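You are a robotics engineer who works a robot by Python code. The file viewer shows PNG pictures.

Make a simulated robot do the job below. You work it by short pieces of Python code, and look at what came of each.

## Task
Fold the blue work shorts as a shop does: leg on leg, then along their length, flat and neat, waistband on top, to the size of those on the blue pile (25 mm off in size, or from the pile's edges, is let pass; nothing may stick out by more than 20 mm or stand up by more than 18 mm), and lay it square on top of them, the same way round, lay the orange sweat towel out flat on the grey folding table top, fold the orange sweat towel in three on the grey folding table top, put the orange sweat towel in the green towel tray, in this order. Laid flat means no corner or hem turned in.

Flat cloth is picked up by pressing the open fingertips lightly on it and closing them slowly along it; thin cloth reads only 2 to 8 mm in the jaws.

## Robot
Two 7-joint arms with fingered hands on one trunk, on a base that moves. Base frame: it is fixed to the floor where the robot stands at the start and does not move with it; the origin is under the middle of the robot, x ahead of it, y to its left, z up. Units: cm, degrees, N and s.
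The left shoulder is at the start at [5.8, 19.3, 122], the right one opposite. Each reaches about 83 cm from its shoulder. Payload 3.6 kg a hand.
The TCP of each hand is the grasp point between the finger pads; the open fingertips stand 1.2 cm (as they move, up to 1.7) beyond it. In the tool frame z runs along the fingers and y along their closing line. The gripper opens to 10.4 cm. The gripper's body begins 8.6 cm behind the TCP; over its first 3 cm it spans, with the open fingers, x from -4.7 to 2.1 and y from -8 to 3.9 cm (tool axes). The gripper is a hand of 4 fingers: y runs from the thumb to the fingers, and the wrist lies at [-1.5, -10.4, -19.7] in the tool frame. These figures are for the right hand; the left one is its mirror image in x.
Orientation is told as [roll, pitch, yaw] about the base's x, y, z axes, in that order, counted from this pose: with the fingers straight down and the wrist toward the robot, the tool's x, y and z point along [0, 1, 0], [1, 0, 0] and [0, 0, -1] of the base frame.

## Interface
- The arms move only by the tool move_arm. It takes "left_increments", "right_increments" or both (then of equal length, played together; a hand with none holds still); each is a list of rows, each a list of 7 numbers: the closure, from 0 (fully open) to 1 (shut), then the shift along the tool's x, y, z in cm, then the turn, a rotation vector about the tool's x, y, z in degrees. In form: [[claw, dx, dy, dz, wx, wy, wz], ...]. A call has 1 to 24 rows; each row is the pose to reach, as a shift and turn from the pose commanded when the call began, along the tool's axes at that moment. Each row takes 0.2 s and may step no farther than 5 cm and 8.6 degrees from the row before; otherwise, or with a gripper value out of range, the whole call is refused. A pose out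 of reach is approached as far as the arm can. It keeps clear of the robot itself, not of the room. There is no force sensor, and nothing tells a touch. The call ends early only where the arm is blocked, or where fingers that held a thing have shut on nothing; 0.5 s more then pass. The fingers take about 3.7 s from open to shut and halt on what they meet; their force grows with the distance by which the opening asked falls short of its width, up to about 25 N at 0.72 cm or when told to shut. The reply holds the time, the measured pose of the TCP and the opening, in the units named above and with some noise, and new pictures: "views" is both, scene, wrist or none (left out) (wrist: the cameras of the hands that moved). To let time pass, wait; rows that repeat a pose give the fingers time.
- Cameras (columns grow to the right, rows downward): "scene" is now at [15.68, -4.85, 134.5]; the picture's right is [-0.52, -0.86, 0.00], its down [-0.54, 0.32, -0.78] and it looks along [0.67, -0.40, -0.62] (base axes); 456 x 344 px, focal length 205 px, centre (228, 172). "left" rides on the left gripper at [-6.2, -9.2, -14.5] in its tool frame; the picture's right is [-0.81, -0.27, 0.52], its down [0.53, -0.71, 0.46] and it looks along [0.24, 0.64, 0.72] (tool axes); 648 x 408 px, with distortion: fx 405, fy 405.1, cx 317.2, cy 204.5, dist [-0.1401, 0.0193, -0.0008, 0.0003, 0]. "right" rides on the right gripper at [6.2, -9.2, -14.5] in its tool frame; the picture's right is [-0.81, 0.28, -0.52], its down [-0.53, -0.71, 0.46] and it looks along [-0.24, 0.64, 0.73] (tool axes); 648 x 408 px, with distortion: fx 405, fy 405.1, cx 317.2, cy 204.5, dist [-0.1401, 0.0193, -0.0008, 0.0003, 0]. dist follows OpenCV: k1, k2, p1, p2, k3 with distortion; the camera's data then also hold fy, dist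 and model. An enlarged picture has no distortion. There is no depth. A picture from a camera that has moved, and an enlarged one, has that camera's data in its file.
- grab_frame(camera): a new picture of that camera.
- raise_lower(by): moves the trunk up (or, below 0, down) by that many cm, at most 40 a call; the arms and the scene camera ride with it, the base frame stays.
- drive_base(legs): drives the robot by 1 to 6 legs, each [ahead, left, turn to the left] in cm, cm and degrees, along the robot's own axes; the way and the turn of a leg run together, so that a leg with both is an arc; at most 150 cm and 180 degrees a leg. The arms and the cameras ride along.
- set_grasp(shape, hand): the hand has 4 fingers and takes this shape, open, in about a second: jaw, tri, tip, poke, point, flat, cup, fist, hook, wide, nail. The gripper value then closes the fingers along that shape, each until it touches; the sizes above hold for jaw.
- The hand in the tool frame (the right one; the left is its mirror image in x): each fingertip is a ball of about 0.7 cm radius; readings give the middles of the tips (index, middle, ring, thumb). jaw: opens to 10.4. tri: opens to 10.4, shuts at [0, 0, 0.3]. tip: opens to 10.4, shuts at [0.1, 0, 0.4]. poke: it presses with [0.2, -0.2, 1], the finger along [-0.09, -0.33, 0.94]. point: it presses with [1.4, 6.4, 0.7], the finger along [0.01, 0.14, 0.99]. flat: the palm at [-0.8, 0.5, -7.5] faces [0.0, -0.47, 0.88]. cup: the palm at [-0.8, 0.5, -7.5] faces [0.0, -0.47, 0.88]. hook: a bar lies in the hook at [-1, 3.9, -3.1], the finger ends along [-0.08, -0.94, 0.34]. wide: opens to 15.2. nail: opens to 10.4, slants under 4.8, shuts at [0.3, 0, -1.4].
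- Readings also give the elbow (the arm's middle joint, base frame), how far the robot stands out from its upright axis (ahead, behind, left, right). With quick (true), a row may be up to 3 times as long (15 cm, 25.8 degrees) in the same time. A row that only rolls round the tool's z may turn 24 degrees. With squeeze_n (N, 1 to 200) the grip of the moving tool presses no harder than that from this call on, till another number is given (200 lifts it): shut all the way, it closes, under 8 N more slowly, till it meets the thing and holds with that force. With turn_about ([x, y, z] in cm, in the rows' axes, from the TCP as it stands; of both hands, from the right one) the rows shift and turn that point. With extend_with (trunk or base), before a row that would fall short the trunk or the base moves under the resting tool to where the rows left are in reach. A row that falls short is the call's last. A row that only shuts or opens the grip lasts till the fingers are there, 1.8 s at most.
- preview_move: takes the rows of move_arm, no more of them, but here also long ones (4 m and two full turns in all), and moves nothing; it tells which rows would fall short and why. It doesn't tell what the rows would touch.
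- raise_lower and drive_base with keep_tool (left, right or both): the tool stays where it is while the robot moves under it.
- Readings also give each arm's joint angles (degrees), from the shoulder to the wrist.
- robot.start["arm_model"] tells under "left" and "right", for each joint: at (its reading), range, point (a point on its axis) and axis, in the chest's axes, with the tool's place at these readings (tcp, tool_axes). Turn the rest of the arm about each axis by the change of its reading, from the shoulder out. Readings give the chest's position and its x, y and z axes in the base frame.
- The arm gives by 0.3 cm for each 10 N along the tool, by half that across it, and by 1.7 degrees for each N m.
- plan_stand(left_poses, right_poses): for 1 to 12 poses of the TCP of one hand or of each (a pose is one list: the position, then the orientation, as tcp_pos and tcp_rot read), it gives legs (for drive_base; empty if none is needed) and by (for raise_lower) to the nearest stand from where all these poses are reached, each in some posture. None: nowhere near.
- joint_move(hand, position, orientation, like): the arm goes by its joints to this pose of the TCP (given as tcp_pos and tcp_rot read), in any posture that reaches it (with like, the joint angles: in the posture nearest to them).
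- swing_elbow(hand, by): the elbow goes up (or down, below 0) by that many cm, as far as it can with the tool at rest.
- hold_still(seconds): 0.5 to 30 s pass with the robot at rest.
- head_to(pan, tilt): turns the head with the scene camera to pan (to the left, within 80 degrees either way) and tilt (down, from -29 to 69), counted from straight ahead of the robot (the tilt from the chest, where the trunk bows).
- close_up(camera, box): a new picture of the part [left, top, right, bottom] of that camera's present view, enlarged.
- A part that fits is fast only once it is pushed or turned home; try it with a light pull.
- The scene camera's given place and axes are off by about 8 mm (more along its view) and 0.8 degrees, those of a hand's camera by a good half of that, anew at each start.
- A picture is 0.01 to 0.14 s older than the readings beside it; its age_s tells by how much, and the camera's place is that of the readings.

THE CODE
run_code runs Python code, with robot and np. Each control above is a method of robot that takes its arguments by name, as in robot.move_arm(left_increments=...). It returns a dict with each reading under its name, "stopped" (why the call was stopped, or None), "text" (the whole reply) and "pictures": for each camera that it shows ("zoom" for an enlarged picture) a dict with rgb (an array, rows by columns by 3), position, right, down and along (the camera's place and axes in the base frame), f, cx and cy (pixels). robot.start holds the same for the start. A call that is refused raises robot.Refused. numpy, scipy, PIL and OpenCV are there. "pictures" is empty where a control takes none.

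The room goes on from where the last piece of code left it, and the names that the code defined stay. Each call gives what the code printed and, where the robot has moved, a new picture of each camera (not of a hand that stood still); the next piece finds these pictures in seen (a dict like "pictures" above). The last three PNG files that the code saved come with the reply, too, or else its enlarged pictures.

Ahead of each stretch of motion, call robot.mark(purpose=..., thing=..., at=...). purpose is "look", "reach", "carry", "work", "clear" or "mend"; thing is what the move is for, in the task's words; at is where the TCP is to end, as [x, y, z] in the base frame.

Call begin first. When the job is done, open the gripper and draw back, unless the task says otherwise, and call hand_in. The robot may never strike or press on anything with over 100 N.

Request:
begin()

```text
The code runs in /workdir/runs/start0.
time: 0.0
left_tcp_pos: [58.24, 1.99, 109.57]
left_tcp_rot: [0.0, 0.0, 0.0]
left_finger_gap: 10.37
left_shape: jaw
left_fingertips: [[-0.55, 5.81, 0.28], [1.03, 5.92, 0.41], [2.72, 6.05, 0.03], [0.01, -5.89, 0.24]]
left_joint angles: [103.1, 19.5, -62.6, 93.2, 46.3, -97.7, 59.5]
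left_elbow: [35.8, 27.3, 117.9]
right_tcp_pos: [35.72, -32.22, 102.5]
right_tcp_rot: [-0.1, 0.0, 0.0]
right_finger_gap: 10.37
right_shape: jaw
right_fingertips: [[0.6, 5.79, 0.25], [-1.12, 5.88, 0.46], [-2.77, 5.88, 0.01], [-0.06, -5.88, 0.17]]
right_joint angles: [-0.3, 65.1, 37.1, 143.8, 62.0, -85.1, 35.7]
right_elbow: [3.2, -48.3, 110.4]
trunk travel left (down, up): [-44.9, 8.7]
robot x, y, heading: [0.08, 0.15, 0.1]
stands out: [66.0, 26.0, 34.0, 56.0]
chest position: [3.92, -0.0, 122.76]
chest axes: [[0.9183, 0.0, -0.3959], [0.0, 1.0, 0.0], [0.3959, 0.0, 0.9183]]
head pan, tilt: [-31.1, 38.7]
at 0 s; pictures: scene, right, left
```

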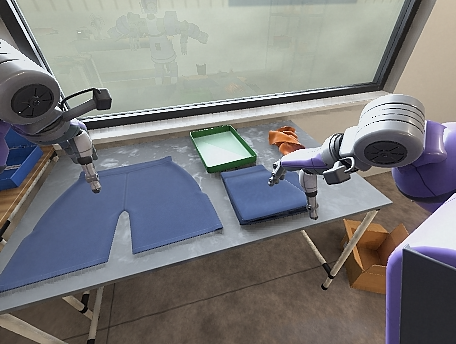

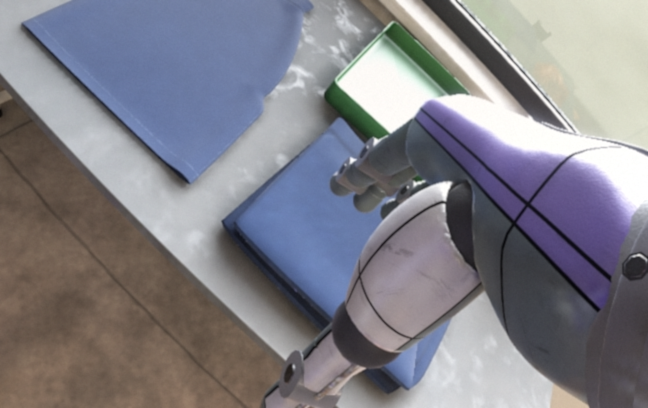

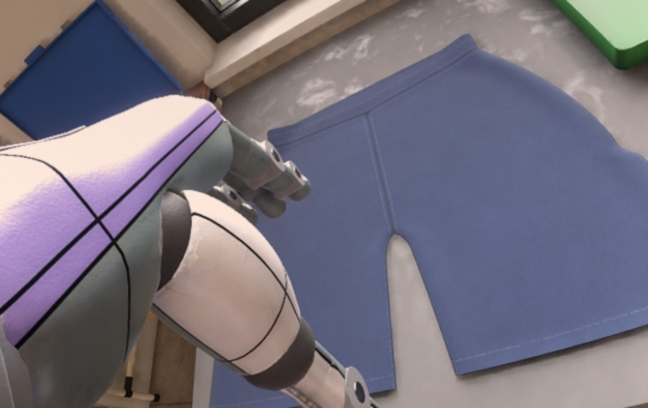

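```python
import json
s=robot.start
for k,v in s.items():
    if k not in('pictures',): print(k, v if k!='text' else '')
for c,p in s['pictures'].items():
    print(c,{k:(v if k!='rgb' else v.shape) for k,v in p.items()})
r=robot.close_up(camera='scene',box=[200,110,360,240])
r=robot.close_up(camera='scene',box=[0,130,240,310])
```

```text
stopped None
text 
time 0.0
left_tcp_pos [58.24, 1.99, 109.57]
left_tcp_rot [0.0, 0.0, 0.0]
left_finger_gap 10.37
left_shape jaw
left_fingertips [[-0.55, 5.81, 0.28], [1.03, 5.92, 0.41], [2.72, 6.05, 0.03], [0.01, -5.89, 0.24]]
left_joint angles [103.1, 19.5, -62.6, 93.2, 46.3, -97.7, 59.5]
left_elbow [35.8, 27.3, 117.9]
right_tcp_pos [35.72, -32.22, 102.5]
right_tcp_rot [-0.1, 0.0, 0.0]
right_finger_gap 10.37
right_shape jaw
right_fingertips [[0.6, 5.79, 0.25], [-1.12, 5.88, 0.46], [-2.77, 5.88, 0.01], [-0.06, -5.88, 0.17]]
right_joint angles [-0.3, 65.1, 37.1, 143.8, 62.0, -85.1, 35.7]
right_elbow [3.2, -48.3, 110.4]
trunk travel left (down, up) [-44.9, 8.7]
robot x, y, heading [0.08, 0.15, 0.1]
stands out [66.0, 26.0, 34.0, 56.0]
chest position [3.92, -0.0, 122.76]
chest axes [[0.9183, 0.0, -0.3959], [0.0, 1.0, 0.0], [0.3959, 0.0, 0.9183]]
head pan, tilt [-31.1, 38.7]
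arm_model {'left': {'at': [103.1, 19.54, -62.55, 93.21, 46.27, -97.67, 59.52], 'range': [[-66.0, 170.0], [-23.0, 147.0], [-147.0, 147.0], [2.0, 144.0], [-164.0, 164.0], [-115.0, 115.0], [-172.0, 172.0]], 'point': [[2.0, 12.46, 0.0], [2.0, 19.26, 0.0], [10.59, 22.39, 2.0], [31.18, 27.25, 8.17], [35.1, 20.22, 13.52], [37.71, 3.5, 23.38], [42.48, 3.5, 20.65]], 'axis': [[0.0, -1.0, 0.0], [-0.2267, 0.0, 0.974], [-0.9179, -0.3344, -0.2137], [0.3513, -0.4344, -0.8294], [-0.1329, 0.8538, -0.5034], [-0.4268, -0.5077, -0.7484], [-0.8688, 0.0004, 0.4952]], 'slides': [False, False, False, False, False, False, False], 'tcp': [55.1, 1.99, 9.4], 'tool_axes': [[0.0001, 1.0, -0.0007], [0.9183, 0.0002, 0.3958], [0.3958, -0.0007, -0.9183]]}, 'right': {'at': [-0.34, 65.06, 37.05, 143.8, 62.0, -85.12, 35.67], 'range': [[-66.0, 170.0], [-23.0, 147.0], [-147.0, 147.0], [2.0, 144.0], [-164.0, 164.0], [-115.0, 115.0], [-172.0, 172.0]], 'point': [[2.0, -12.46, 0.0], [2.0, -19.26, 0.0], [1.98, -27.75, -3.95], [4.26, -48.29, -11.58], [10.52, -45.09, -4.94], [19.83, -33.7, 7.98], [24.6, -33.71, 5.26]], 'axis': [[0.0, -1.0, 0.0], [-1.0, 0.0, 0.0059], [-0.0025, -0.9067, -0.4217], [-0.5983, -0.3365, 0.7272], [0.4753, 0.5816, 0.6602], [0.2888, -0.8119, 0.5074], [0.8685, -0.0009, -0.4957]], 'slides': [False, False, False, False, False, False, False], 'tcp': [37.22, -32.22, -6.01], 'tool_axes': [[0.0003, 1.0, -0.0012], [0.9185, 0.0002, 0.3953], [0.3953, -0.0012, -0.9185]]}}
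scene {'position': array([ 15.68,  -4.85, 134.5 ]), 'right': array([-0.516 , -0.8566,  0.    ]), 'down': array([-0.5352,  0.3224, -0.7808]), 'along': array([ 0.6688, -0.4029, -0.6248]), 'f': 205.3, 'cx': 228.0, 'cy': 172.0, 'age_s': 0.088, 'rgb': (344, 456, 3)}
right {'position': array([ 26.47, -25.97, 116.93]), 'right': array([ 0.2753, -0.8094,  0.5188]), 'down': array([-0.7128, -0.5339, -0.4547]), 'along': array([ 0.6451, -0.2447, -0.7239]), 'f': 405.0, 'cx': 317.2, 'cy': 204.5, 'fy': 405.1, 'dist': array([-0.1401,  0.0193, -0.0008,  0.0003,  0.    ]), 'model': 'radial', 'age_s': 0.079, 'rgb': (408, 648, 3)}
left {'position': array([ 48.97,  -4.17, 124.12]), 'right': array([-0.2739, -0.8112, -0.5166]), 'down': array([-0.7131,  0.5317, -0.4569]), 'along': array([ 0.6453,  0.2433, -0.7242]), 'f': 405.0, 'cx': 317.2, 'cy': 204.5, 'fy': 405.1, 'dist': array([-0.1401,  0.0193, -0.0008,  0.0003,  0.    ]), 'model': 'radial', 'age_s': 0.092, 'rgb': (408, 648, 3)}
at 0 s; pictures: 002_zoom.png, 003_zoom.png
```

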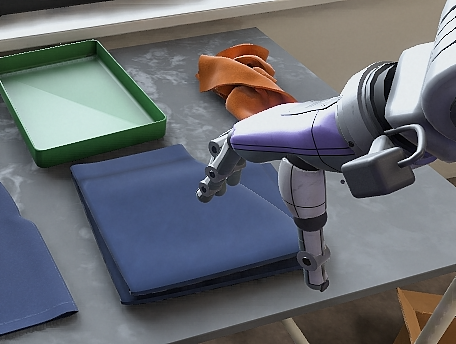

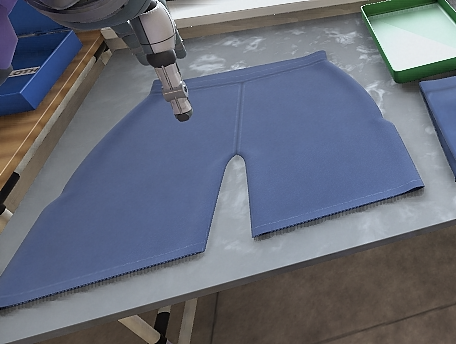

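```python
import cv2
from PIL import Image
from scipy.spatial.transform import Rotation as Rot
def KD(p):
    K=np.array([[p['f'],0,p['cx']],[0,p.get('fy',p['f']),p['cy']],[0,0,1.]])
    D=np.array(p['dist'],float) if p.get('dist') is not None else np.zeros(5)
    return K,D
def ray(p,u,v):
    K,D=KD(p)
    x,y=cv2.undistortPointsIter(np.array([[[u,v]]],float),K,D,None,None,(3,50,1e-9))[0,0]
    d=x*np.array(p['right'])+y*np.array(p['down'])+np.array(p['along'])
    return np.array(p['position'],float),d/np.linalg.norm(d)
def onz(p,u,v,z):
    o,d=ray(p,u,v); return o+d*(z-o[2])/d[2]
def tri(obs):
    A=np.zeros((3,3));b=np.zeros(3);R=[]
    for p,u,v in obs:
        o,d=ray(p,u,v);M=np.eye(3)-np.outer(d,d);A+=M;b+=M@o;R.append((o,M))
    X=np.linalg.solve(A,b)
    return X.round(2),[round(float(np.linalg.norm(M@(X-o))),2) for o,M in R]
def proj(p,P):
    P=np.atleast_2d(np.array(P,float))-np.array(p['position'])
    c=np.stack([P@np.array(p['right']),P@np.array(p['down']),P@np.array(p['along'])],1)
    K,D=KD(p)
    zz=np.maximum(c[:,2],1e-3)
    x=c[:,0]/zz;y=c[:,1]/zz;r2=x*x+y*y
    k=1+D[0]*r2+D[1]*r2**2+D[4]*r2**3
    xd=x*k+2*D[2]*x*y+D[3]*(r2+2*x*x);yd=y*k+D[2]*(r2+2*y*y)+2*D[3]*x*y
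    uv=np.stack([K[0,0]*xd+K[0,2],K[1,1]*yd+K[1,2]],1)
    uv[(c[:,2]<1)|((r2>2.2)&(D[0]!=0))]=-1e4
    return uv
def ortho(p,z,xr,yr,s=8,grid=10):
    # image: up = +x, left = +y
    H=int((xr[1]-xr[0])*s);W=int((yr[1]-yr[0])*s)
    X,Y=np.meshgrid(xr[1]-(np.arange(H)+.5)/s,yr[1]-(np.arange(W)+.5)/s,indexing='ij')
    uv=proj(p,np.stack([X.ravel(),Y.ravel(),np.full(X.size,z)],1)).astype(np.float32)
    im=cv2.remap(np.ascontiguousarray(p['rgb']),uv[:,0].reshape(H,W),uv[:,1].reshape(H,W),cv2.INTER_CUBIC)
    return gridim(im,xr,yr,s,grid) if grid else im
def gridim(im,xr,yr,s,grid=10):
    im=im.copy();ov=im.copy();H,W=im.shape[:2]
    for x in np.arange(np.ceil(xr[0]/grid)*grid,xr[1],grid):
        r=int((xr[1]-x)*s);cv2.line(ov,(0,r),(W,r),(255,255,0),1)
    for y in np.arange(np.ceil(yr[0]/grid)*grid,yr[1],grid):
        c=int((yr[1]-y)*s);cv2.line(ov,(c,0),(c,H),(255,255,0),1)
    im=cv2.addWeighted(im,.7,ov,.3,0)
    for x in np.arange(np.ceil(xr[0]/grid)*grid,xr[1],grid):
        r=int((xr[1]-x)*s);cv2.putText(im,'%g'%x,(2,r-2),0,.4,(255,255,0),1)
    for y in np.arange(np.ceil(yr[0]/grid)*grid,yr[1],grid):
        c=int((yr[1]-y)*s);cv2.putText(im,'%g'%y,(c+2,12),0,.4,(255,255,0),1)
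    return im
def save(im,n,k=1):
    if k!=1: im=cv2.resize(im,None,fx=k,fy=k,interpolation=cv2.INTER_CUBIC)
    Image.fromarray(im).save(n+'.png')
P0=robot.start['pictures']
zs=r['pictures']['zoom']
print({k:v for k,v in zs.items() if k!='rgb'})
print('crotch',tri([(zs,237,154),(P0['left'],397,234)]))
print('waist R',tri([(zs,325,51),(P0['left'],470,34),]))
print('in R',tri([(zs,253,238),(P0['left'],456,375),(P0['right'],24,23)]))
print('in L',tri([(zs,205,251),(P0['left'],395,391)]))
print('out R',tri([(zs,425,187),(P0['right'],191,182)]))
```

```text
{'position': array([ 15.68,  -4.85, 134.5 ]), 'right': array([-0.516 , -0.8566,  0.    ]), 'down': array([-0.5352,  0.3224, -0.7808]), 'along': array([ 0.6688, -0.4029, -0.6248]), 'f': 390.1, 'cx': 433.2, 'cy': 80.8, 'age_s': 0.088}
crotch (array([79.71,  2.38, 74.94]), [0.4, 0.4])
waist R (array([108.02, -25.61,  73.5 ]), [0.26, 0.26])
in R (array([58.67,  3.07, 77.68]), [1.03, 0.57, 0.88])
in L (array([60.13, 10.25, 76.67]), [0.78, 0.78])
out R (array([ 50.82, -24.17,  80.64]), [0.68, 0.68])
at 0 s; pictures: none, as the robot has not moved
```

```python
save(np.hstack([ortho(P0[c],76,(30,130),(-90,60),s=4) for c in ('scene','left')]),'o1')
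save(ortho(P0['right'],76,(30,130),(-90,60),s=6),'o2')
save(P0['scene']['rgb'],'sc',3)
```

```text
at 0 s; pictures: o1.png, o2.png, sc.png
```

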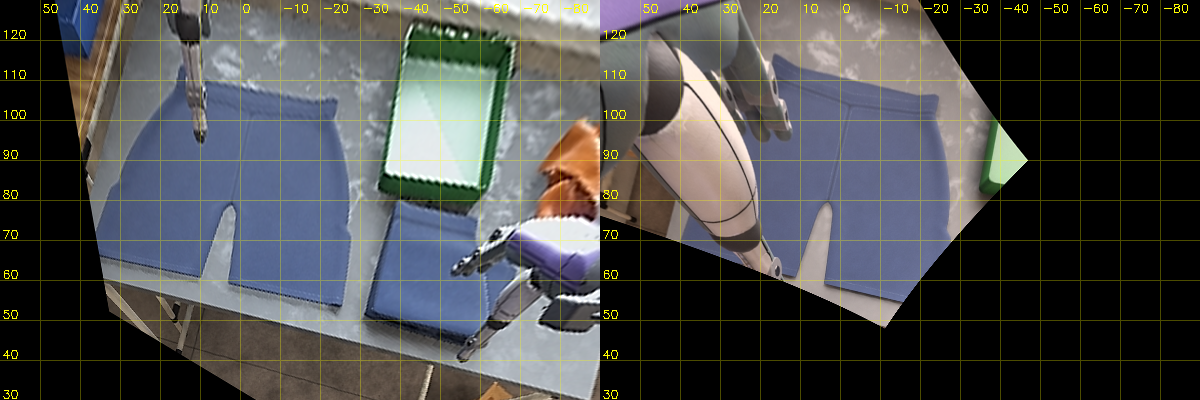

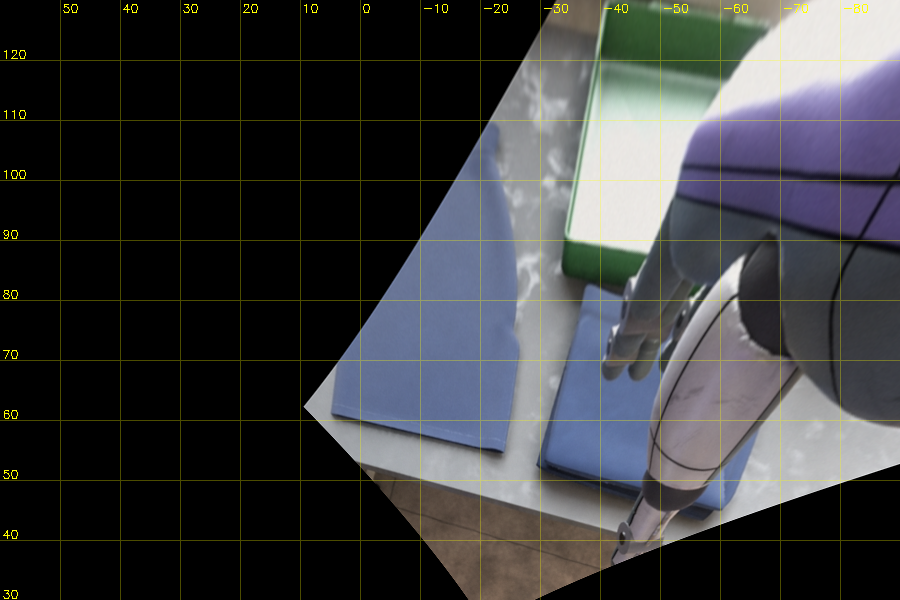

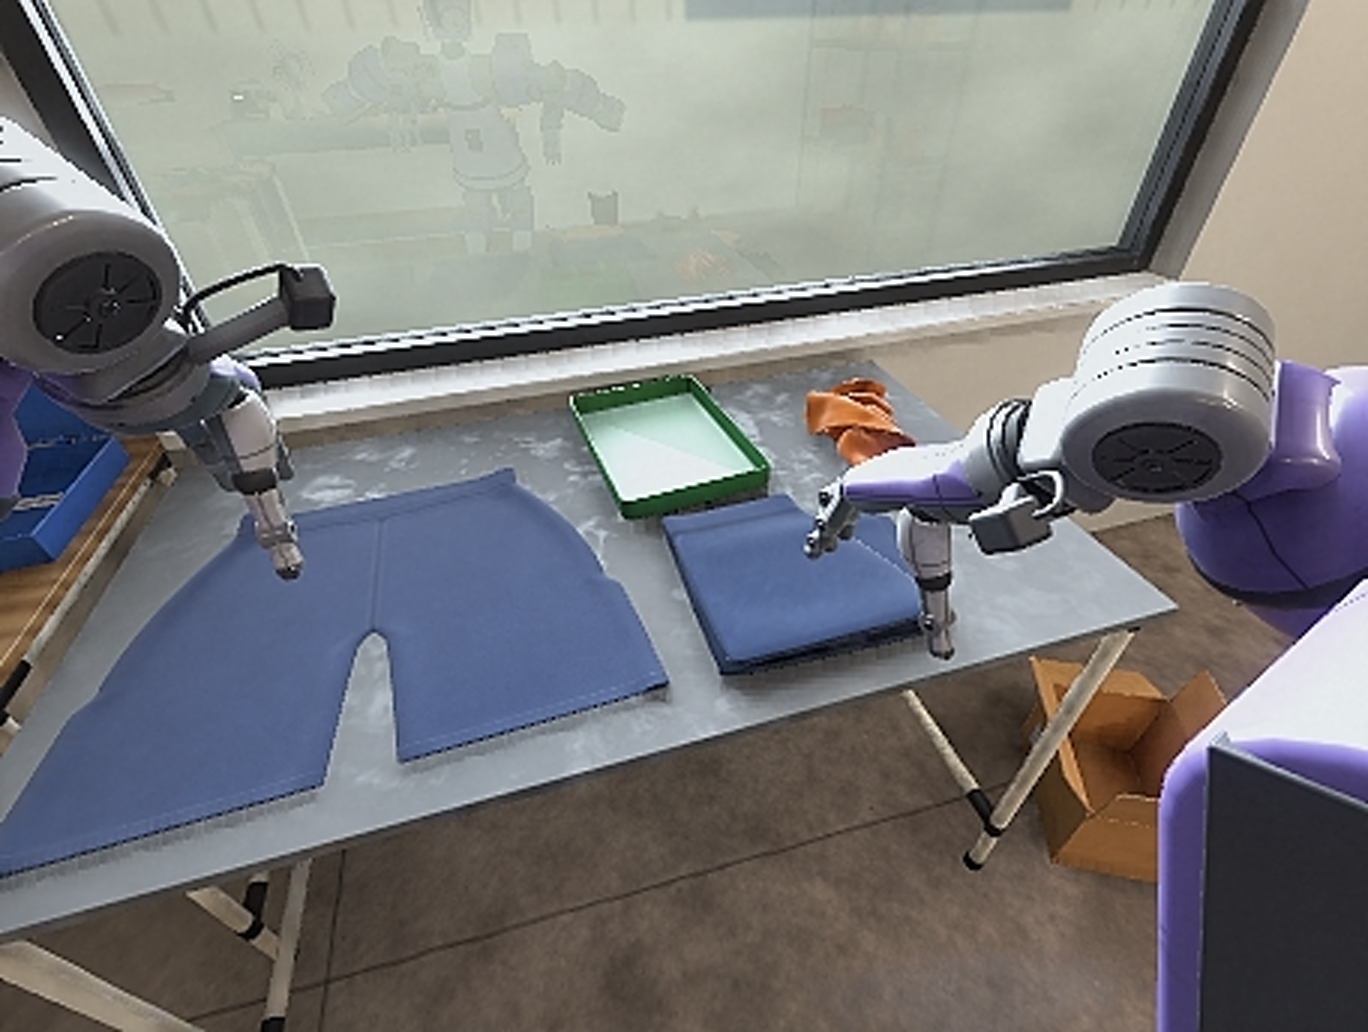

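```python
a=robot.close_up(camera='scene',box=[214,155,314,231])['pictures']['zoom']
b=robot.close_up(camera='right',box=[200,100,480,408])['pictures']['zoom']
c=robot.close_up(camera='scene',box=[250,112,326,169])['pictures']['zoom']
save(a['rgb'],'a',2);save(b['rgb'],'b',2);save(c['rgb'],'c',2)
```

```text
at 0 s; pictures: a.png, b.png, c.png
```

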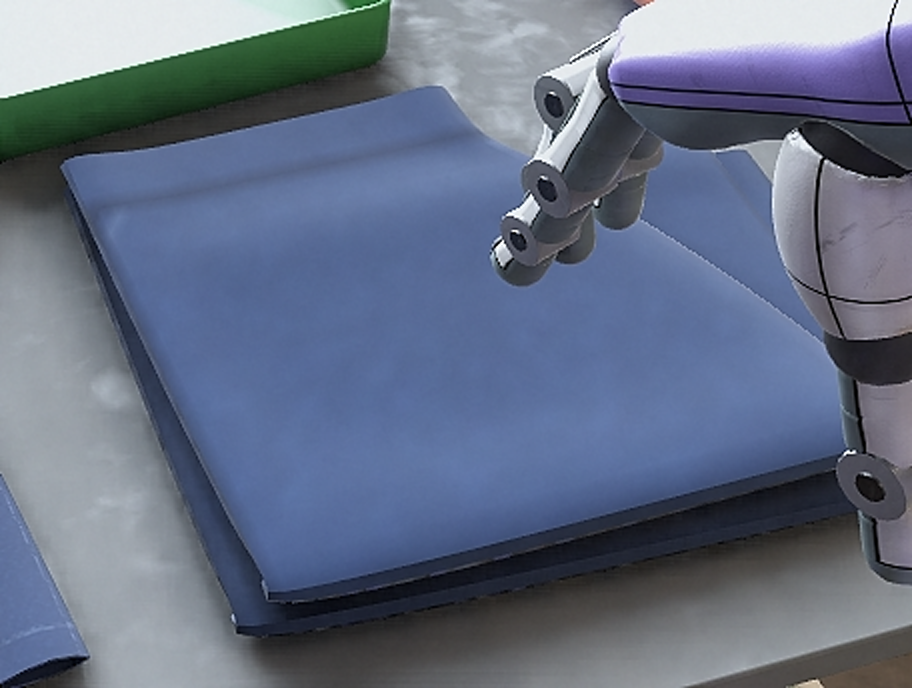

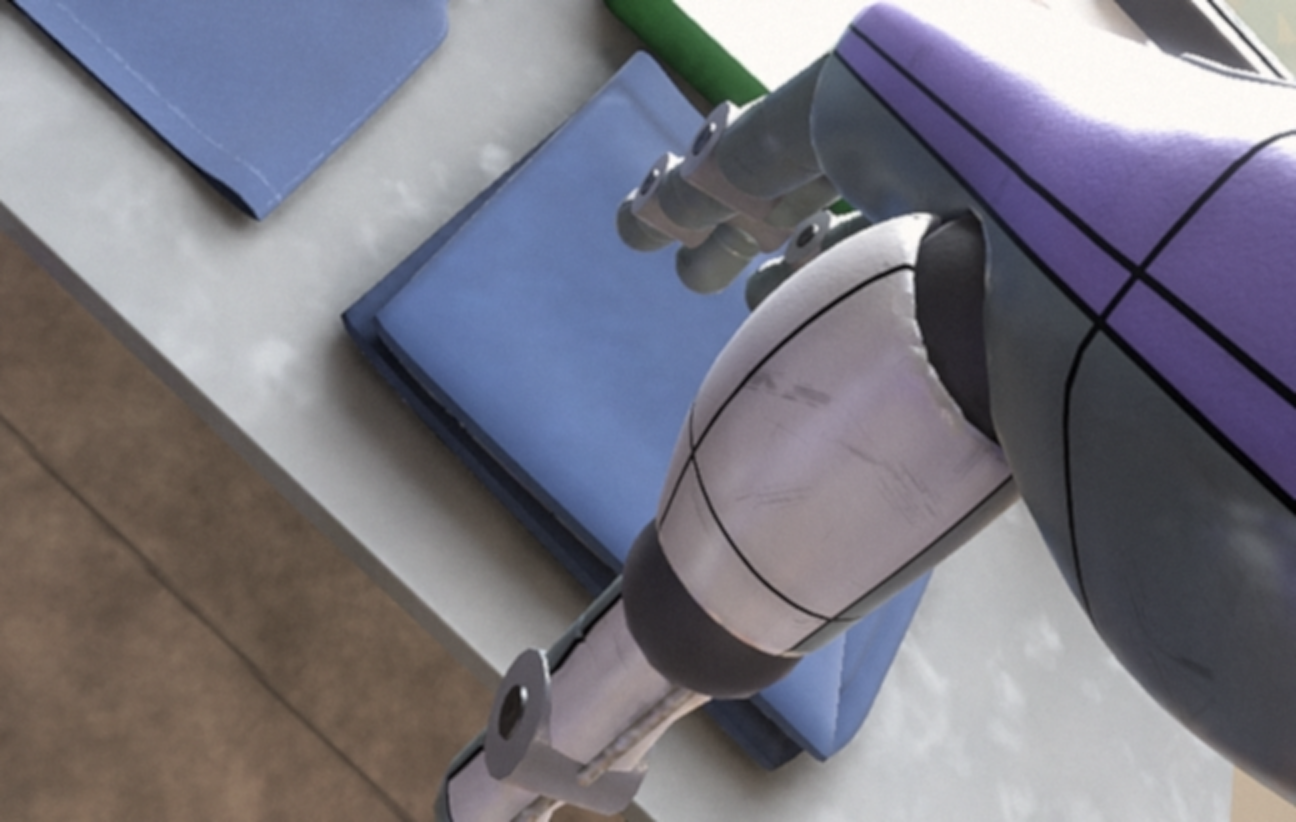

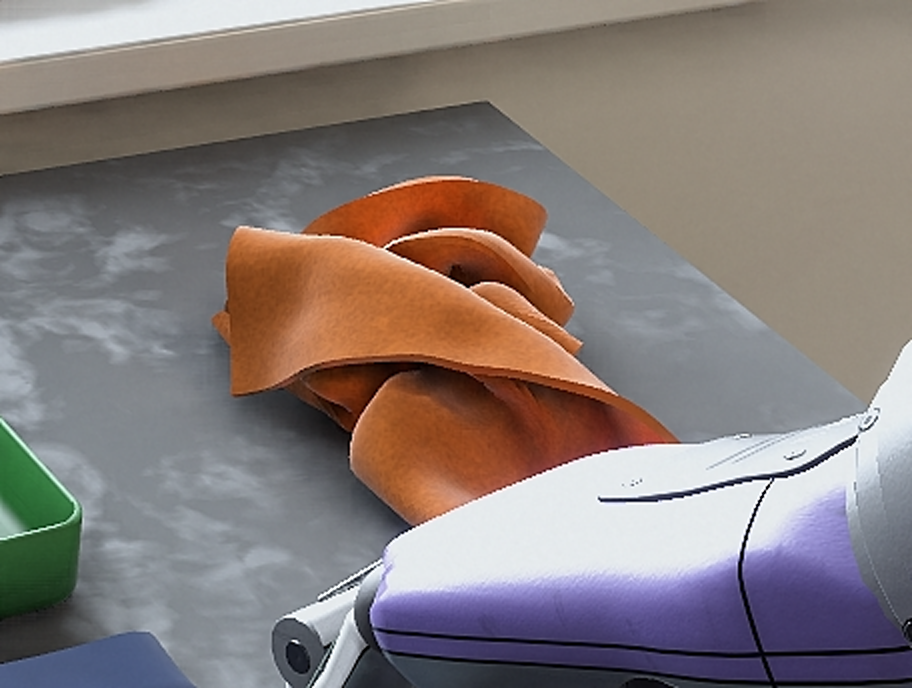

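```python
Z=76
S=P0['scene']
for n,(u,v) in dict(fe1=(0,935/3),fe2=(1178/3,607/3),br=(868/3,360/3),bl=(178/3,470/3)).items(): print(n,onz(S,u,v,Z).round(1))
for n,(u,v) in dict(wl=(153,81),wr=(325,51),wc=(244,69),cr=(237,154),il=(205,251),ir=(253,238),orr=(425,187),nr=(383,119),nl=(58,198)).items(): print(n,onz(zs,u,v,Z).round(1))
L=P0['left']
for n,(u,v) in dict(wl=(267,131),wr=(470,34),cr=(397,234),il=(395,391),ir=(456,375)).items(): print('L',n,onz(L,u,v,Z).round(1))
for poses in ([[[66,34,76.5,0,0,-12],[55,-22,76.5,0,0,-12]],[[112,14,76.5,0,-20,-12],[105,-22,76.5,0,-20,-12]]],
              [[[112,14,76.5,0,-20,-12],[105,-22,76.5,0,-20,-12]],[[66,34,76.5,0,0,-12],[55,-22,76.5,0,0,-12]]],
              [[[112,14,76.5,0,0,-12]],None],[None,[[112,14,76.5,0,0,-12]]],[None,[[125,-5,76.5,0,0,-12]]]):
    try:
        kw={}
        if poses[0]: kw['left_poses']=poses[0]
        if poses[1]: kw['right_poses']=poses[1]
        r=robot.plan_stand(**kw); print(r['text'])
    except Exception as e: print('ref',e)
```

```text
fe1 [60.1 34.  76. ]
fe2 [ 29.6 -87.2  76. ]
br [ 104.8 -106.3   76. ]
bl [132.7  23.7  76. ]
wl [112.9  15.   76. ]
wr [104.  -24.5  76. ]
wc [106.7  -4.6  76. ]
cr [78.5  1.9 76. ]
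il [60.3  9.6 76. ]
ir [58.7  2.8 76. ]
orr [ 53.  -25.6  76. ]
nr [ 72.6 -26.6  76. ]
nl [84.  30.4 76. ]
L wl [116.6  16.5  76. ]
L wr [105.3 -24.8  76. ]
L cr [79.1  2.6 76. ]
L il [60.5 11.3 76. ]
L ir [59.1  3.9 76. ]
legs: [[30.0, 0.0, 0.0], [0.0, 0.0, 60.0]]
by: -30.0
legs: [[37.5, 15.0, 0.0], [0.0, 0.0, -90.0]]
by: -20.0
legs: [[45.0, 0.0, 0.0]]
by: -20.0
legs: [[45.0, 15.0, 0.0], [0.0, 0.0, 15.0]]
by: -20.0
legs: [[45.0, 7.5, 0.0], [0.0, 0.0, 30.0]]
by: -10.0
at 0 s; pictures: scene
```

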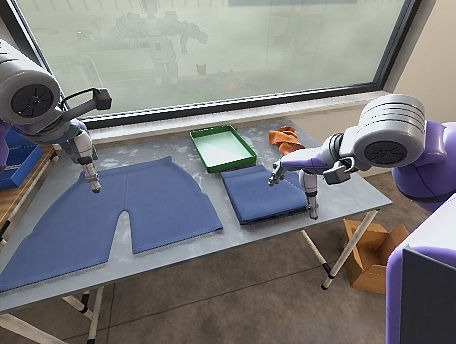

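```python
a=robot.close_up(camera='scene',box=[95,0,225,98])['pictures']['zoom']
im=a['rgb'].astype(float); im=(im-np.percentile(im,2))/(np.percentile(im,98)-np.percentile(im,2)); 
g=cv2.cvtColor(a['rgb'],cv2.COLOR_RGB2GRAY); g=cv2.createCLAHE(6,(3,3)).apply(g)
save(g,'a',2)
robot.mark(purpose='look',thing='grey folding table',at=[58.24,1.99,109.57])
r=robot.head_to(pan=0,tilt=62)
print(r['text'])
P1=r['pictures']['scene']
save(P1['rgb'],'b',3)
```

```text
time: 1.4
left_tcp_pos: [58.24, 1.99, 109.57]
left_tcp_rot: [0.0, 0.0, 0.0]
left_finger_gap: 10.37
left_shape: jaw
left_fingertips: [[-0.55, 5.81, 0.28], [1.03, 5.92, 0.41], [2.72, 6.05, 0.03], [0.01, -5.89, 0.24]]
left_joint angles: [103.1, 19.5, -62.6, 93.2, 46.3, -97.7, 59.5]
left_elbow: [35.8, 27.3, 117.9]
right_tcp_pos: [35.72, -32.22, 102.5]
right_tcp_rot: [-0.1, 0.0, 0.0]
right_finger_gap: 10.37
right_shape: jaw
right_fingertips: [[0.6, 5.79, 0.25], [-1.12, 5.88, 0.46], [-2.77, 5.88, 0.01], [-0.06, -5.88, 0.17]]
right_joint angles: [-0.3, 65.1, 37.1, 143.8, 62.0, -85.1, 35.7]
right_elbow: [3.2, -48.3, 110.4]
trunk travel left (down, up): [-44.9, 8.7]
robot x, y, heading: [0.08, 0.15, 0.1]
stands out: [66.0, 26.0, 34.0, 56.0]
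chest position: [3.92, -0.0, 122.76]
chest axes: [[0.9183, 0.0, -0.3959], [0.0, 1.0, 0.0], [0.3959, 0.0, 0.9183]]
head pan, tilt: [-0.1, 62.0]
at 1 s; pictures: scene, a.png, b.png
```

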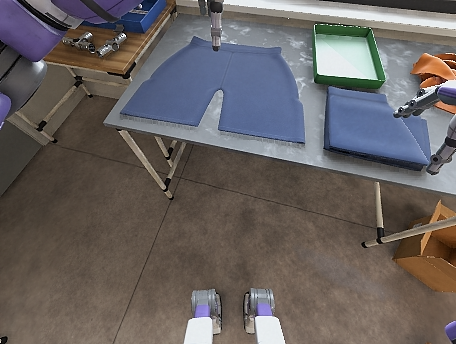

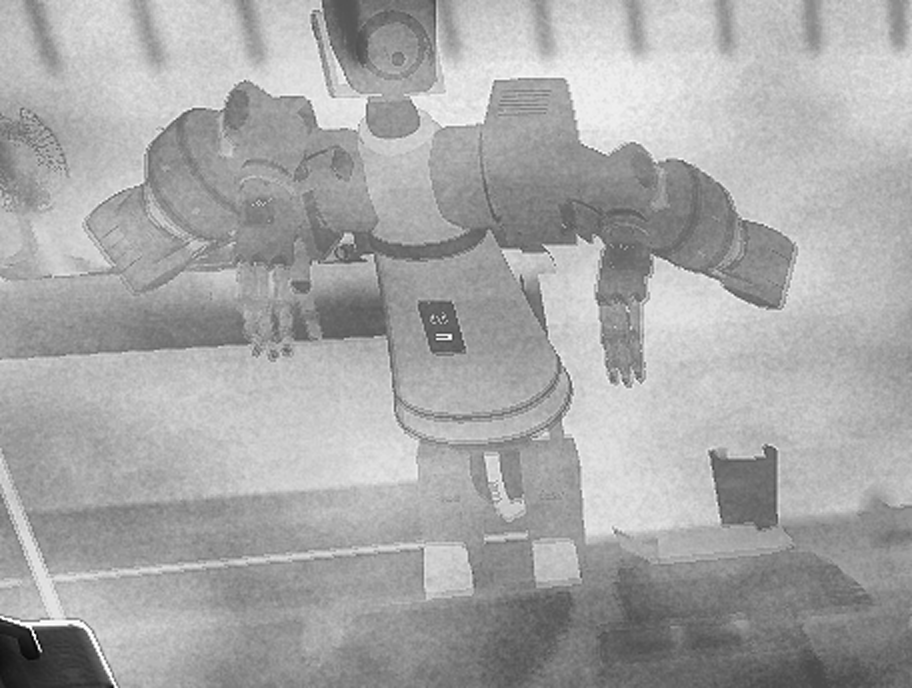

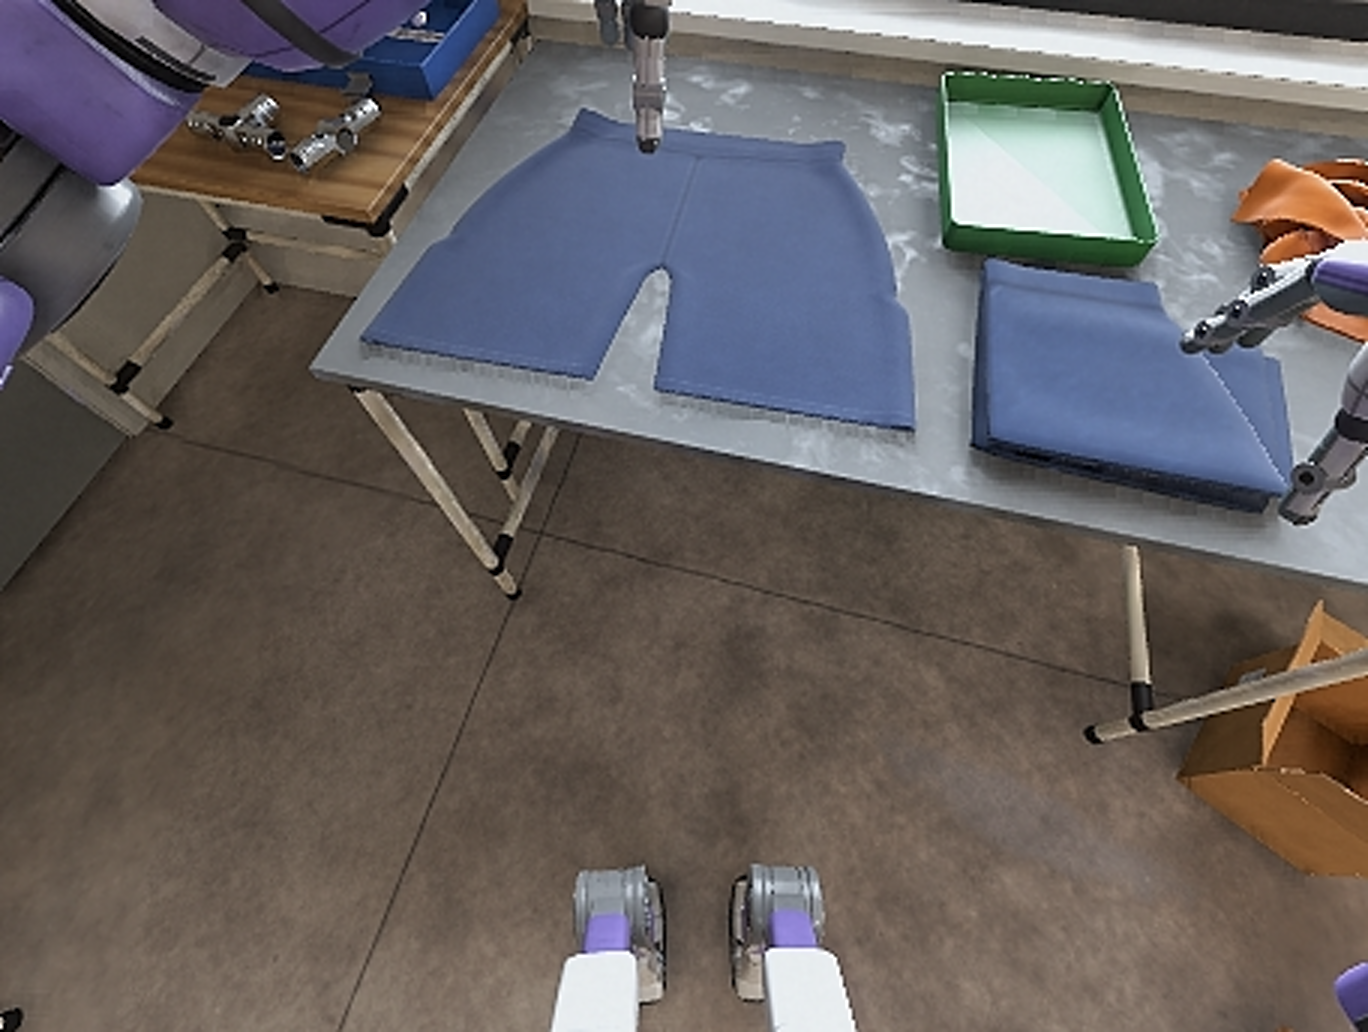

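```python
from scipy.optimize import least_squares
AM=robot.start['arm_model']
B0=np.array([[0,1,0],[1,0,0],[0,0,-1.]]).T
def Rrpy(rpy): return Rot.from_euler('xyz',rpy,degrees=True).as_matrix()@B0
def rpyR(R): return Rot.from_matrix(R@B0.T).as_euler('xyz',degrees=True)
def rod(a,t):
    K=np.array([[0,-a[2],a[1]],[a[2],0,-a[0]],[-a[1],a[0],0]]);return np.eye(3)+np.sin(t)*K+(1-np.cos(t))*K@K
AR={h:dict(at=np.array(m['at']),rg=np.array(m['range']),pt=np.array(m['point']),ax=np.array(m['axis'])/np.linalg.norm(m['axis'],axis=1)[:,None],tcp=np.array(m['tcp']),R=np.array(m['tool_axes']).T) for h,m in AM.items()}
def fk(h,q):
    m=AR[h];R=np.eye(3);t=np.zeros(3);pts=[];axs=[]
    for i in range(7):
        pts.append(R@m['pt'][i]+t);axs.append(R@m['ax'][i])
        Ri=rod(m['ax'][i],np.radians(q[i]-m['at'][i]));t=t+R@(m['pt'][i]-Ri@m['pt'][i]);R=R@Ri
    return R@m['tcp']+t,R@m['R'],np.array(pts),np.array(axs)
def ik(h,p,R,q0,mg=4,it=60):
    m=AR[h];q=np.array(q0,float);lo=m['rg'][:,0]+mg;hi=m['rg'][:,1]-mg
    for k in range(it):
        pp,RR,pts,axs=fk(h,q)
        e=np.r_[p-pp,20*Rot.from_matrix(R@RR.T).as_rotvec()]
        if np.linalg.norm(e)<.02:break
        J=np.vstack([np.cross(axs,pp-pts).T,20*axs.T])
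        free=np.ones(7,bool)
        for _ in range(3):
            Jf=J*free; dq=np.degrees(Jf.T@np.linalg.solve(Jf@Jf.T+2*np.eye(6),e))
            bad=((q<=lo)&(dq<0))|((q>=hi)&(dq>0))
            if not bad.any():break
            free&=~bad
        dq*=min(1,20/max(1e-6,abs(dq).max()));q=np.clip(q+dq,lo,hi)
    return q,np.linalg.norm(e),pts
print({k:v for k,v in P1.items() if k!='rgb'})
pts=dict(fl=(311,368),fr=(1368,583),wl=(581,108),wr=(844,142),cr=(659,267),il=(595,378),ir=(654,389),ol=(360,340),orr=(914,430),nl=(451,236),nr=(897,300),bl=(533,40))
for n,(u,v) in pts.items(): print(n,onz(P1,u/3-.33,v/3-.33,76).round(1))
for z in (0,50,65): print(z,onz(P1,200,290,z).round(1),onz(P1,200,318,z).round(1))
save(ortho(P1,76,(30,135),(-90,60),s=8),'o1')
```

```text
{'position': array([ 1.4550e+01, -1.0000e-02,  1.3113e+02]), 'right': array([-0.0017, -1.    ,  0.    ]), 'down': array([-0.8828,  0.0015, -0.4697]), 'along': array([ 4.697e-01, -8.000e-04, -8.829e-01]), 'f': 205.3, 'cx': 228.0, 'cy': 172.0, 'age_s': 0.079}
fl [63.6 43.4 76. ]
fr [ 36.6 -65.6  76. ]
wl [116.5  16.1  76. ]
wr [107.5 -24.   76. ]
cr [80.5  3.2 76. ]
il [62.  10.3 76. ]
ir [60.4  3.4 76. ]
ol [67.9 38.8 76. ]
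orr [ 54.6 -25.2  76. ]
nl [86.5 31.2 76. ]
nr [ 74.5 -26.6  76. ]
bl [137.1  26.   76. ]
0 [10.3 15.5  0. ] [-2.5 14.7  0. ]
50 [11.9  9.6 50. ] [ 4.   9.1 50. ]
65 [12.4  7.8 65. ] [ 6.   7.4 65. ]
at 1 s; pictures: o1.png
```

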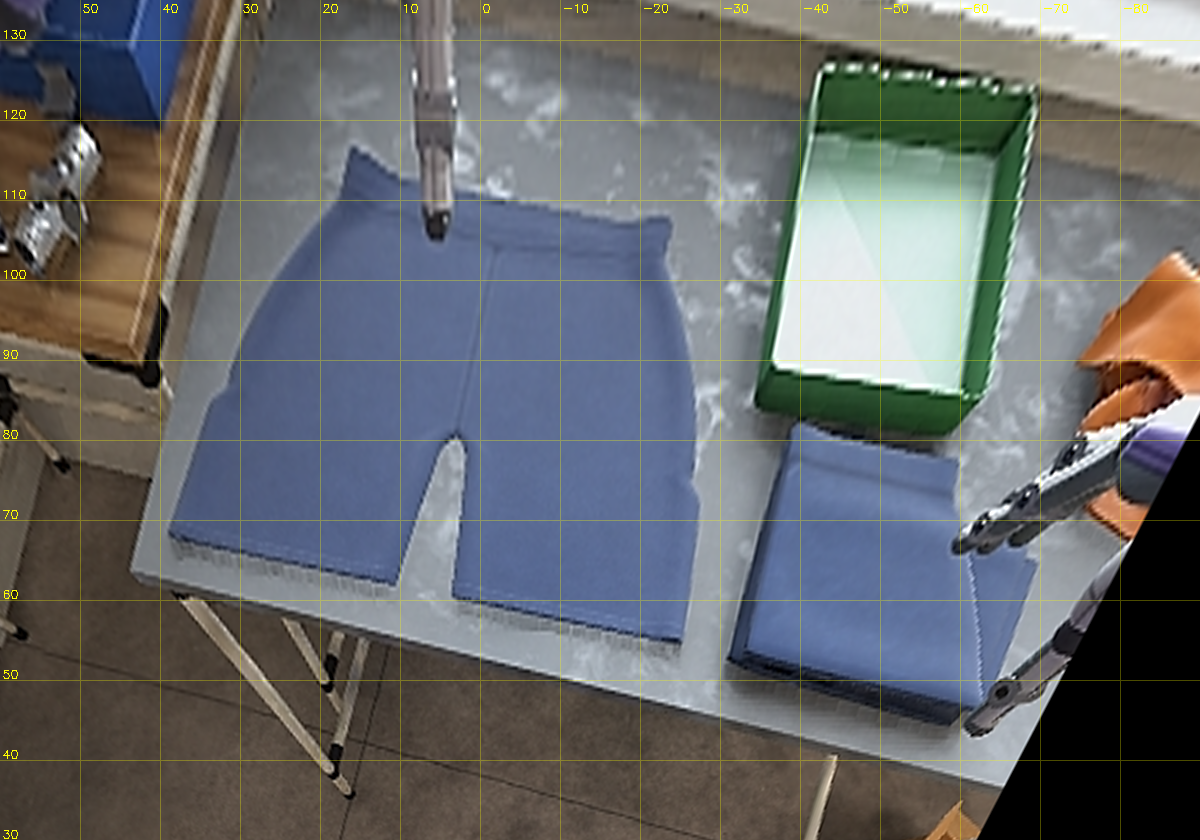

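```python
a=robot.close_up(camera='scene',box=[315,75,445,180])['pictures']['zoom'];Zp1=a
save(a['rgb'],'a',2)
Zs1=robot.close_up(camera='scene',box=[110,10,320,168])['pictures']['zoom']
save(Zs1['rgb'],'b',2)
import itertools,time
def Rz(a): return Rot.from_euler('z',a,degrees=True).as_matrix()
def Ry(a): return Rot.from_euler('y',a,degrees=True).as_matrix()
def Rx(a): return Rot.from_euler('x',a,degrees=True).as_matrix()
def chestpose(x,y,hd,cz=122.8,cx=3.9,pit=23.3):
    return np.array([x,y,0])+Rz(hd)@np.array([cx,0,cz]),Rz(hd)@Ry(pit)
QS={'left':[[60,30,-30,90,40,-60,40],[30,40,0,90,0,-40,0],[80,10,-60,60,60,-30,60],[40,60,-60,90,90,-60,-60],[40,60,-60,90,-90,60,60]],
    'right':[[60,30,30,90,40,-60,40],[30,40,0,90,0,-40,0],[0,65,37,130,62,-85,35],[80,10,-60,60,60,-30,60],[40,60,-60,90,90,-60,-60]]}
print(fk('left',AR['right']['at'])[0], AR['right']['tcp'])
# shorts frame: x depth from crotch, y left of the centre line
def foldpath(R0,dep,yaw0,yaw1,t0,t1,n=7):
    out=[]
    for s in np.linspace(0,1,n):
        th=np.pi*s;p=np.array([dep,R0*np.cos(th),77+min(R0*np.sin(th)*.75,22)])
        out.append((p,Rz(yaw0+(yaw1-yaw0)*s)@Ry(-(t0+(t1-t0)*s))@B0))
    return out
def trypath(h,path,cp,cR,v=False):
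    best=(1e9,None)
    for q0 in QS['left'][:3]:
        q=np.array(q0,float);worst=0;qs=[]
        for p,R in path:
            q,e,pts=ik(h,cR.T@(p-cp),cR.T@R,q,it=30);worst=max(worst,e);qs.append(q)
            if worst>best[0]:break
        if worst<best[0]:best=(worst,qs)
        if worst<.1:break
    return best
t=time.time()
for hd in (0,20,40,60):
  for L0 in (10,0,-10,-20):
    D=-27-(12+hd*.12)
    cp,cR=chestpose(D,L0,hd,113,6,31)
    row=[]
    for yaw in (0,45,90):
        row.append(round(trypath('right',foldpath(18.5,28,yaw,yaw,0,20),cp,cR)[0],1))
    for yaw in (0,45,90,-45,-90):
        row.append(round(trypath('left',foldpath(29,-18,yaw,yaw,0,0),cp,cR)[0],1))
    print(hd,L0,row[:3],row[3:])
print(time.time()-t)
```

```text
[37.21877029 32.21919509 -6.00880622] [ 37.22 -32.22  -6.01]
0 10 [np.float64(0.0), np.float64(0.0), np.float64(7.1)] [np.float64(14.7), np.float64(18.7), np.float64(22.7), np.float64(34.7), np.float64(11.3)]
0 0 [np.float64(2.6), np.float64(1.7), np.float64(7.5)] [np.float64(29.8), np.float64(15.6), np.float64(15.1), np.float64(26.2), np.float64(7.0)]
0 -10 [np.float64(9.7), np.float64(7.1), np.float64(9.7)] [np.float64(22.5), np.float64(26.7), np.float64(19.3), np.float64(18.4), np.float64(16.1)]
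0 -20 [np.float64(18.4), np.float64(14.5), np.float64(15.7)] [np.float64(19.1), np.float64(21.0), np.float64(21.7), np.float64(11.6), np.float64(8.1)]
20 10 [np.float64(0.0), np.float64(0.0), np.float64(5.9)] [np.float64(29.8), np.float64(27.6), np.float64(24.1), np.float64(17.7), np.float64(22.8)]
20 0 [np.float64(0.0), np.float64(0.0), np.float64(2.9)] [np.float64(14.3), np.float64(13.2), np.float64(17.4), np.float64(7.5), np.float64(7.6)]
20 -10 [np.float64(3.8), np.float64(2.1), np.float64(6.7)] [np.float64(8.2), np.float64(19.5), np.float64(12.9), np.float64(5.6), np.float64(0.7)]
20 -20 [np.float64(8.1), np.float64(8.3), np.float64(11.7)] [np.float64(8.2), np.float64(6.4), np.float64(10.0), np.float64(5.3), np.float64(0.8)]
40 10 [np.float64(0.0), np.float64(0.0), np.float64(10.0)] [np.float64(19.8), np.float64(25.4), np.float64(26.0), np.float64(33.0), np.float64(28.1)]
40 0 [np.float64(0.0), np.float64(0.0), np.float64(3.3)] [np.float64(18.9), np.float64(18.8), np.float64(17.6), np.float64(9.0), np.float64(15.1)]
40 -10 [np.float64(0.0), np.float64(0.0), np.float64(3.1)] [np.float64(11.8), np.float64(9.5), np.float64(12.6), np.float64(4.1), np.float64(5.4)]
40 -20 [np.float64(4.6), np.float64(10.7), np.float64(7.6)] [np.float64(2.2), np.float64(7.3), np.float64(10.8), np.float64(0.0), np.float64(0.0)]
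60 10 [np.float64(0.0), np.float64(0.5), np.float64(8.7)] [np.float64(16.0), np.float64(17.1), np.float64(23.7), np.float64(38.2), np.float64(38.4)]
60 0 [np.float64(0.0), np.float64(0.0), np.float64(4.6)] [np.float64(12.1), np.float64(13.6), np.float64(19.6), np.float64(30.7), np.float64(19.5)]
60 -10 [np.float64(0.0), np.float64(0.0), np.float64(1.6)] [np.float64(8.4), np.float64(9.7), np.float64(16.8), np.float64(8.1), np.float64(13.6)]
60 -20 [np.float64(15.4), np.float64(0.0), np.float64(4.5)] [np.float64(4.2), np.float64(6.1), np.float64(11.8), np.float64(2.7), np.float64(6.4)]
10.147444248199463
at 1 s; pictures: a.png, b.png
```

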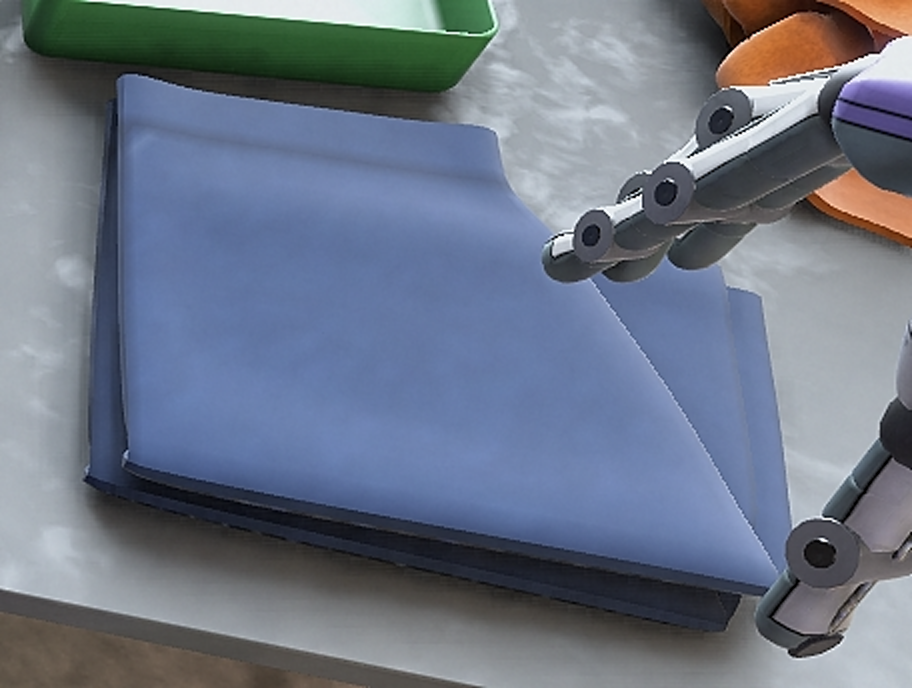

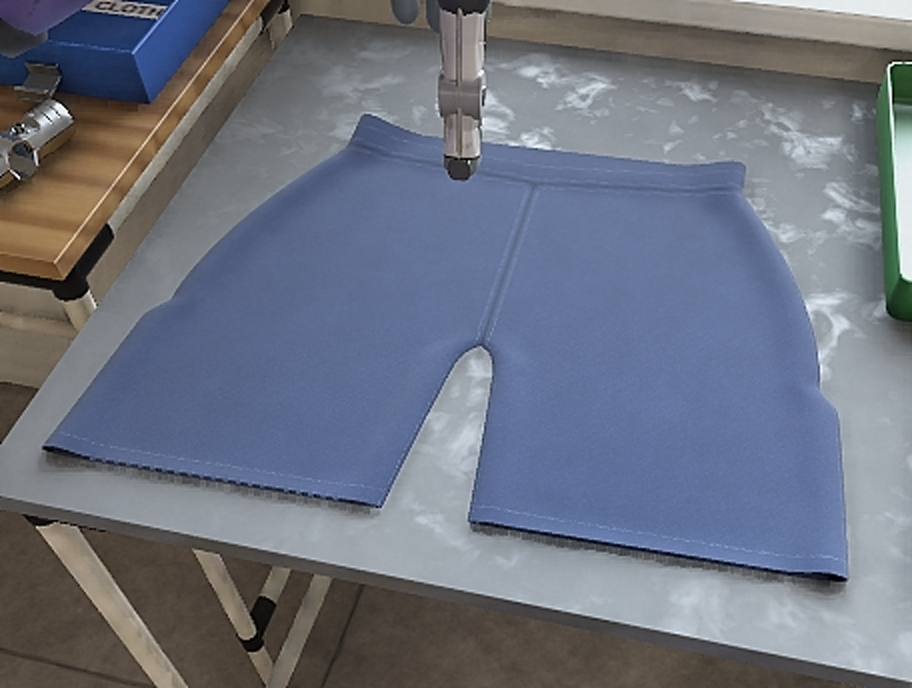

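```python
from scipy.spatial.transform import Slerp
from scipy.interpolate import PchipInterpolator
ST=dict(robot.start); CMD={}; CL={'left':0.,'right':0.}
def sync(r,hands=('left','right')):
    global ST
    ST=r
    for h in hands: CMD[h]=(np.array(r[h+'_tcp_pos'],float),Rrpy(r[h+'_tcp_rot']))
sync(robot.start)
def torow(h,p,R,c):
    p0,R0=CMD[h]
    return [float(np.clip(c,0,1))]+[float(x) for x in R0.T@(np.array(p)-p0)]+[float(x) for x in np.degrees(Rot.from_matrix(R0.T@R).as_rotvec())]
def pv(**kw):
    a={h+'_increments':[torow(h,p,R,CL[h]) for p,R in w] for h,w in kw.items()}
    try: r=robot.preview_move(**a); return r
    except Exception as e: return {'text':'REF '+str(e)}
def fromstand(stand,p,R):
    # pose given in some frame in which the robot would stand at (x,y,heading) -> same pose relative to where it stands now
    x,y,h=stand;X,Y,H=ST['robot x, y, heading']
    M=Rz(H-h);return np.array([X,Y,0])+M@(np.array(p,float)-[x,y,0]),M@R
def TR(yaw,tilt=0,roll=0): return Rz(yaw)@Ry(-tilt)@Rx(roll)@B0   # tilt>0: fingers point toward +y of the tool (away from wrist)
r=pv(left=[fromstand((-43,0,35),(-18,29,77),TR(-70))]);print(r)
for z in (0,): print(onz(P1,515/3,597/3,0),onz(P1,1090/3,737/3,0),onz(P1,1180/3,778/3,0),onz(P1,1270/3,865/3,0))
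```

```text
{'stopped': None, 'text': 'every row is in reach\nleft fingertips at the last pose, as now bent (base frame): [[35.1, 4.2, 76.7], [36.7, 3.6, 76.6], [38.3, 3.1, 77.0], [38.7, 15.3, 76.8]]', 'every row is in reach': '', 'left fingertips at the last pose, as now bent (base frame)': [[35.1, 4.2, 76.7], [36.7, 3.6, 76.6], [38.3, 3.1, 77.0], [38.7, 15.3, 76.8]], 'pictures': {}}
[63.69778679 37.9951341   0.        ] [ 33.48282646 -82.25431254   0.        ] [ 25.78848678 -97.56504182   0.        ] [  10.88031026 -108.58393469    0.        ]
at 1 s; pictures: scene
```

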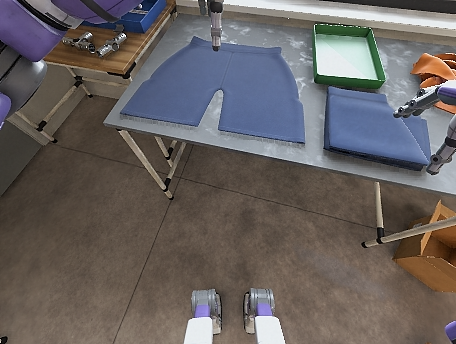

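```python
def short(r):
    t=r['text'].split('\n'); t=[x for x in t if 'fingertips' not in x]
    s=' | '.join(t); return 'OK' if s.startswith('every row is in reach') and len(s)<30 else s[:330]
for hd in (20,35):
  for yaw in (-90,-60,90):
    print('L',hd,yaw,short(pv(left=[fromstand((-43,2,hd),(-18,29,90),TR(yaw)),fromstand((-43,2,hd),(-18,29,77),TR(yaw)),fromstand((-43,2,hd),(-18,16,95),TR(yaw)),fromstand((-43,-32,hd+10),(-18,-29,77),TR(yaw))])))
  for yaw in (45,70,90):
    print('R',hd,yaw,short(pv(right=[fromstand((-43,2,hd),(28,18,90),TR(yaw)),fromstand((-43,2,hd),(28,18,77),TR(yaw)),fromstand((-43,-32,hd+10),(28,-18,77),TR(yaw,20))])))
```

```text
L 20 -90 OK
L 20 -60 left hand would fall short: row 3 (row 3: joint 4 at its end (1 is at the shoulder); short by 1.2 cm and 0.0 degrees; another posture of the arm reaches the last pose; with extend_with the robot looks for a place from which the rows are in reach)
L 20 90 left hand would fall short: row 3, 4 (row 3: joint 6, 7 at its end (1 is at the shoulder); short by 16.7 cm and 0.0 degrees; the last pose is in reach with the trunk moved by -5.0 cm; with extend_with the robot looks for a place from which the rows are in reach)
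R 20 45 right hand would fall short: row 2 (row 2: the arm is stretched; short by 7.9 cm and 0.0 degrees; another posture of the arm reaches the last pose; with extend_with the robot looks for a place from which the rows are in reach)
R 20 70 right hand would fall short: row 1, 2, 3 (row 1: the arm is stretched; short by 1.9 cm and 2.0 degrees; the last pose is in reach with the trunk moved by -10.0 cm; with extend_with the robot looks for a place from which the rows are in reach)
R 20 90 right hand would fall short: row 1, 2, 3 (row 1: the arm is stretched; short by 4.7 cm and 7.0 degrees; the last pose is in reach with the trunk moved by -10.0 cm; with extend_with the robot looks for a place from which the rows are in reach)
L 35 -90 OK
L 35 -60 OK
L 35 90 left hand would fall short: row 3, 4 (row 3: joint 6, 7 at its end (1 is at the shoulder); short by 10.1 cm and 0.0 degrees; no clear posture reaches the last pose from here; it does with the base -10.0 cm ahead and 0.0 to the left; it does with the tool turned by [-11.0, 11.0, 0.0] degrees about the base axes; with extend_with 
R 35 45 OK
R 35 70 right hand would fall short: row 2 (row 2: the arm is stretched; short by 3.1 cm and 0.0 degrees; another posture of the arm reaches the last pose; with extend_with the robot looks for a place from which the rows are in reach)
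R 35 90 right hand would fall short: row 1, 2, 3 (row 1: joint 1, 2 at its end (1 is at the shoulder); short by 2.1 cm and 3.0 degrees; the last pose is in reach with the trunk moved by -15.0 cm; with extend_with the robot looks for a place from which the rows are in reach)
at 1 s; pictures: scene
```

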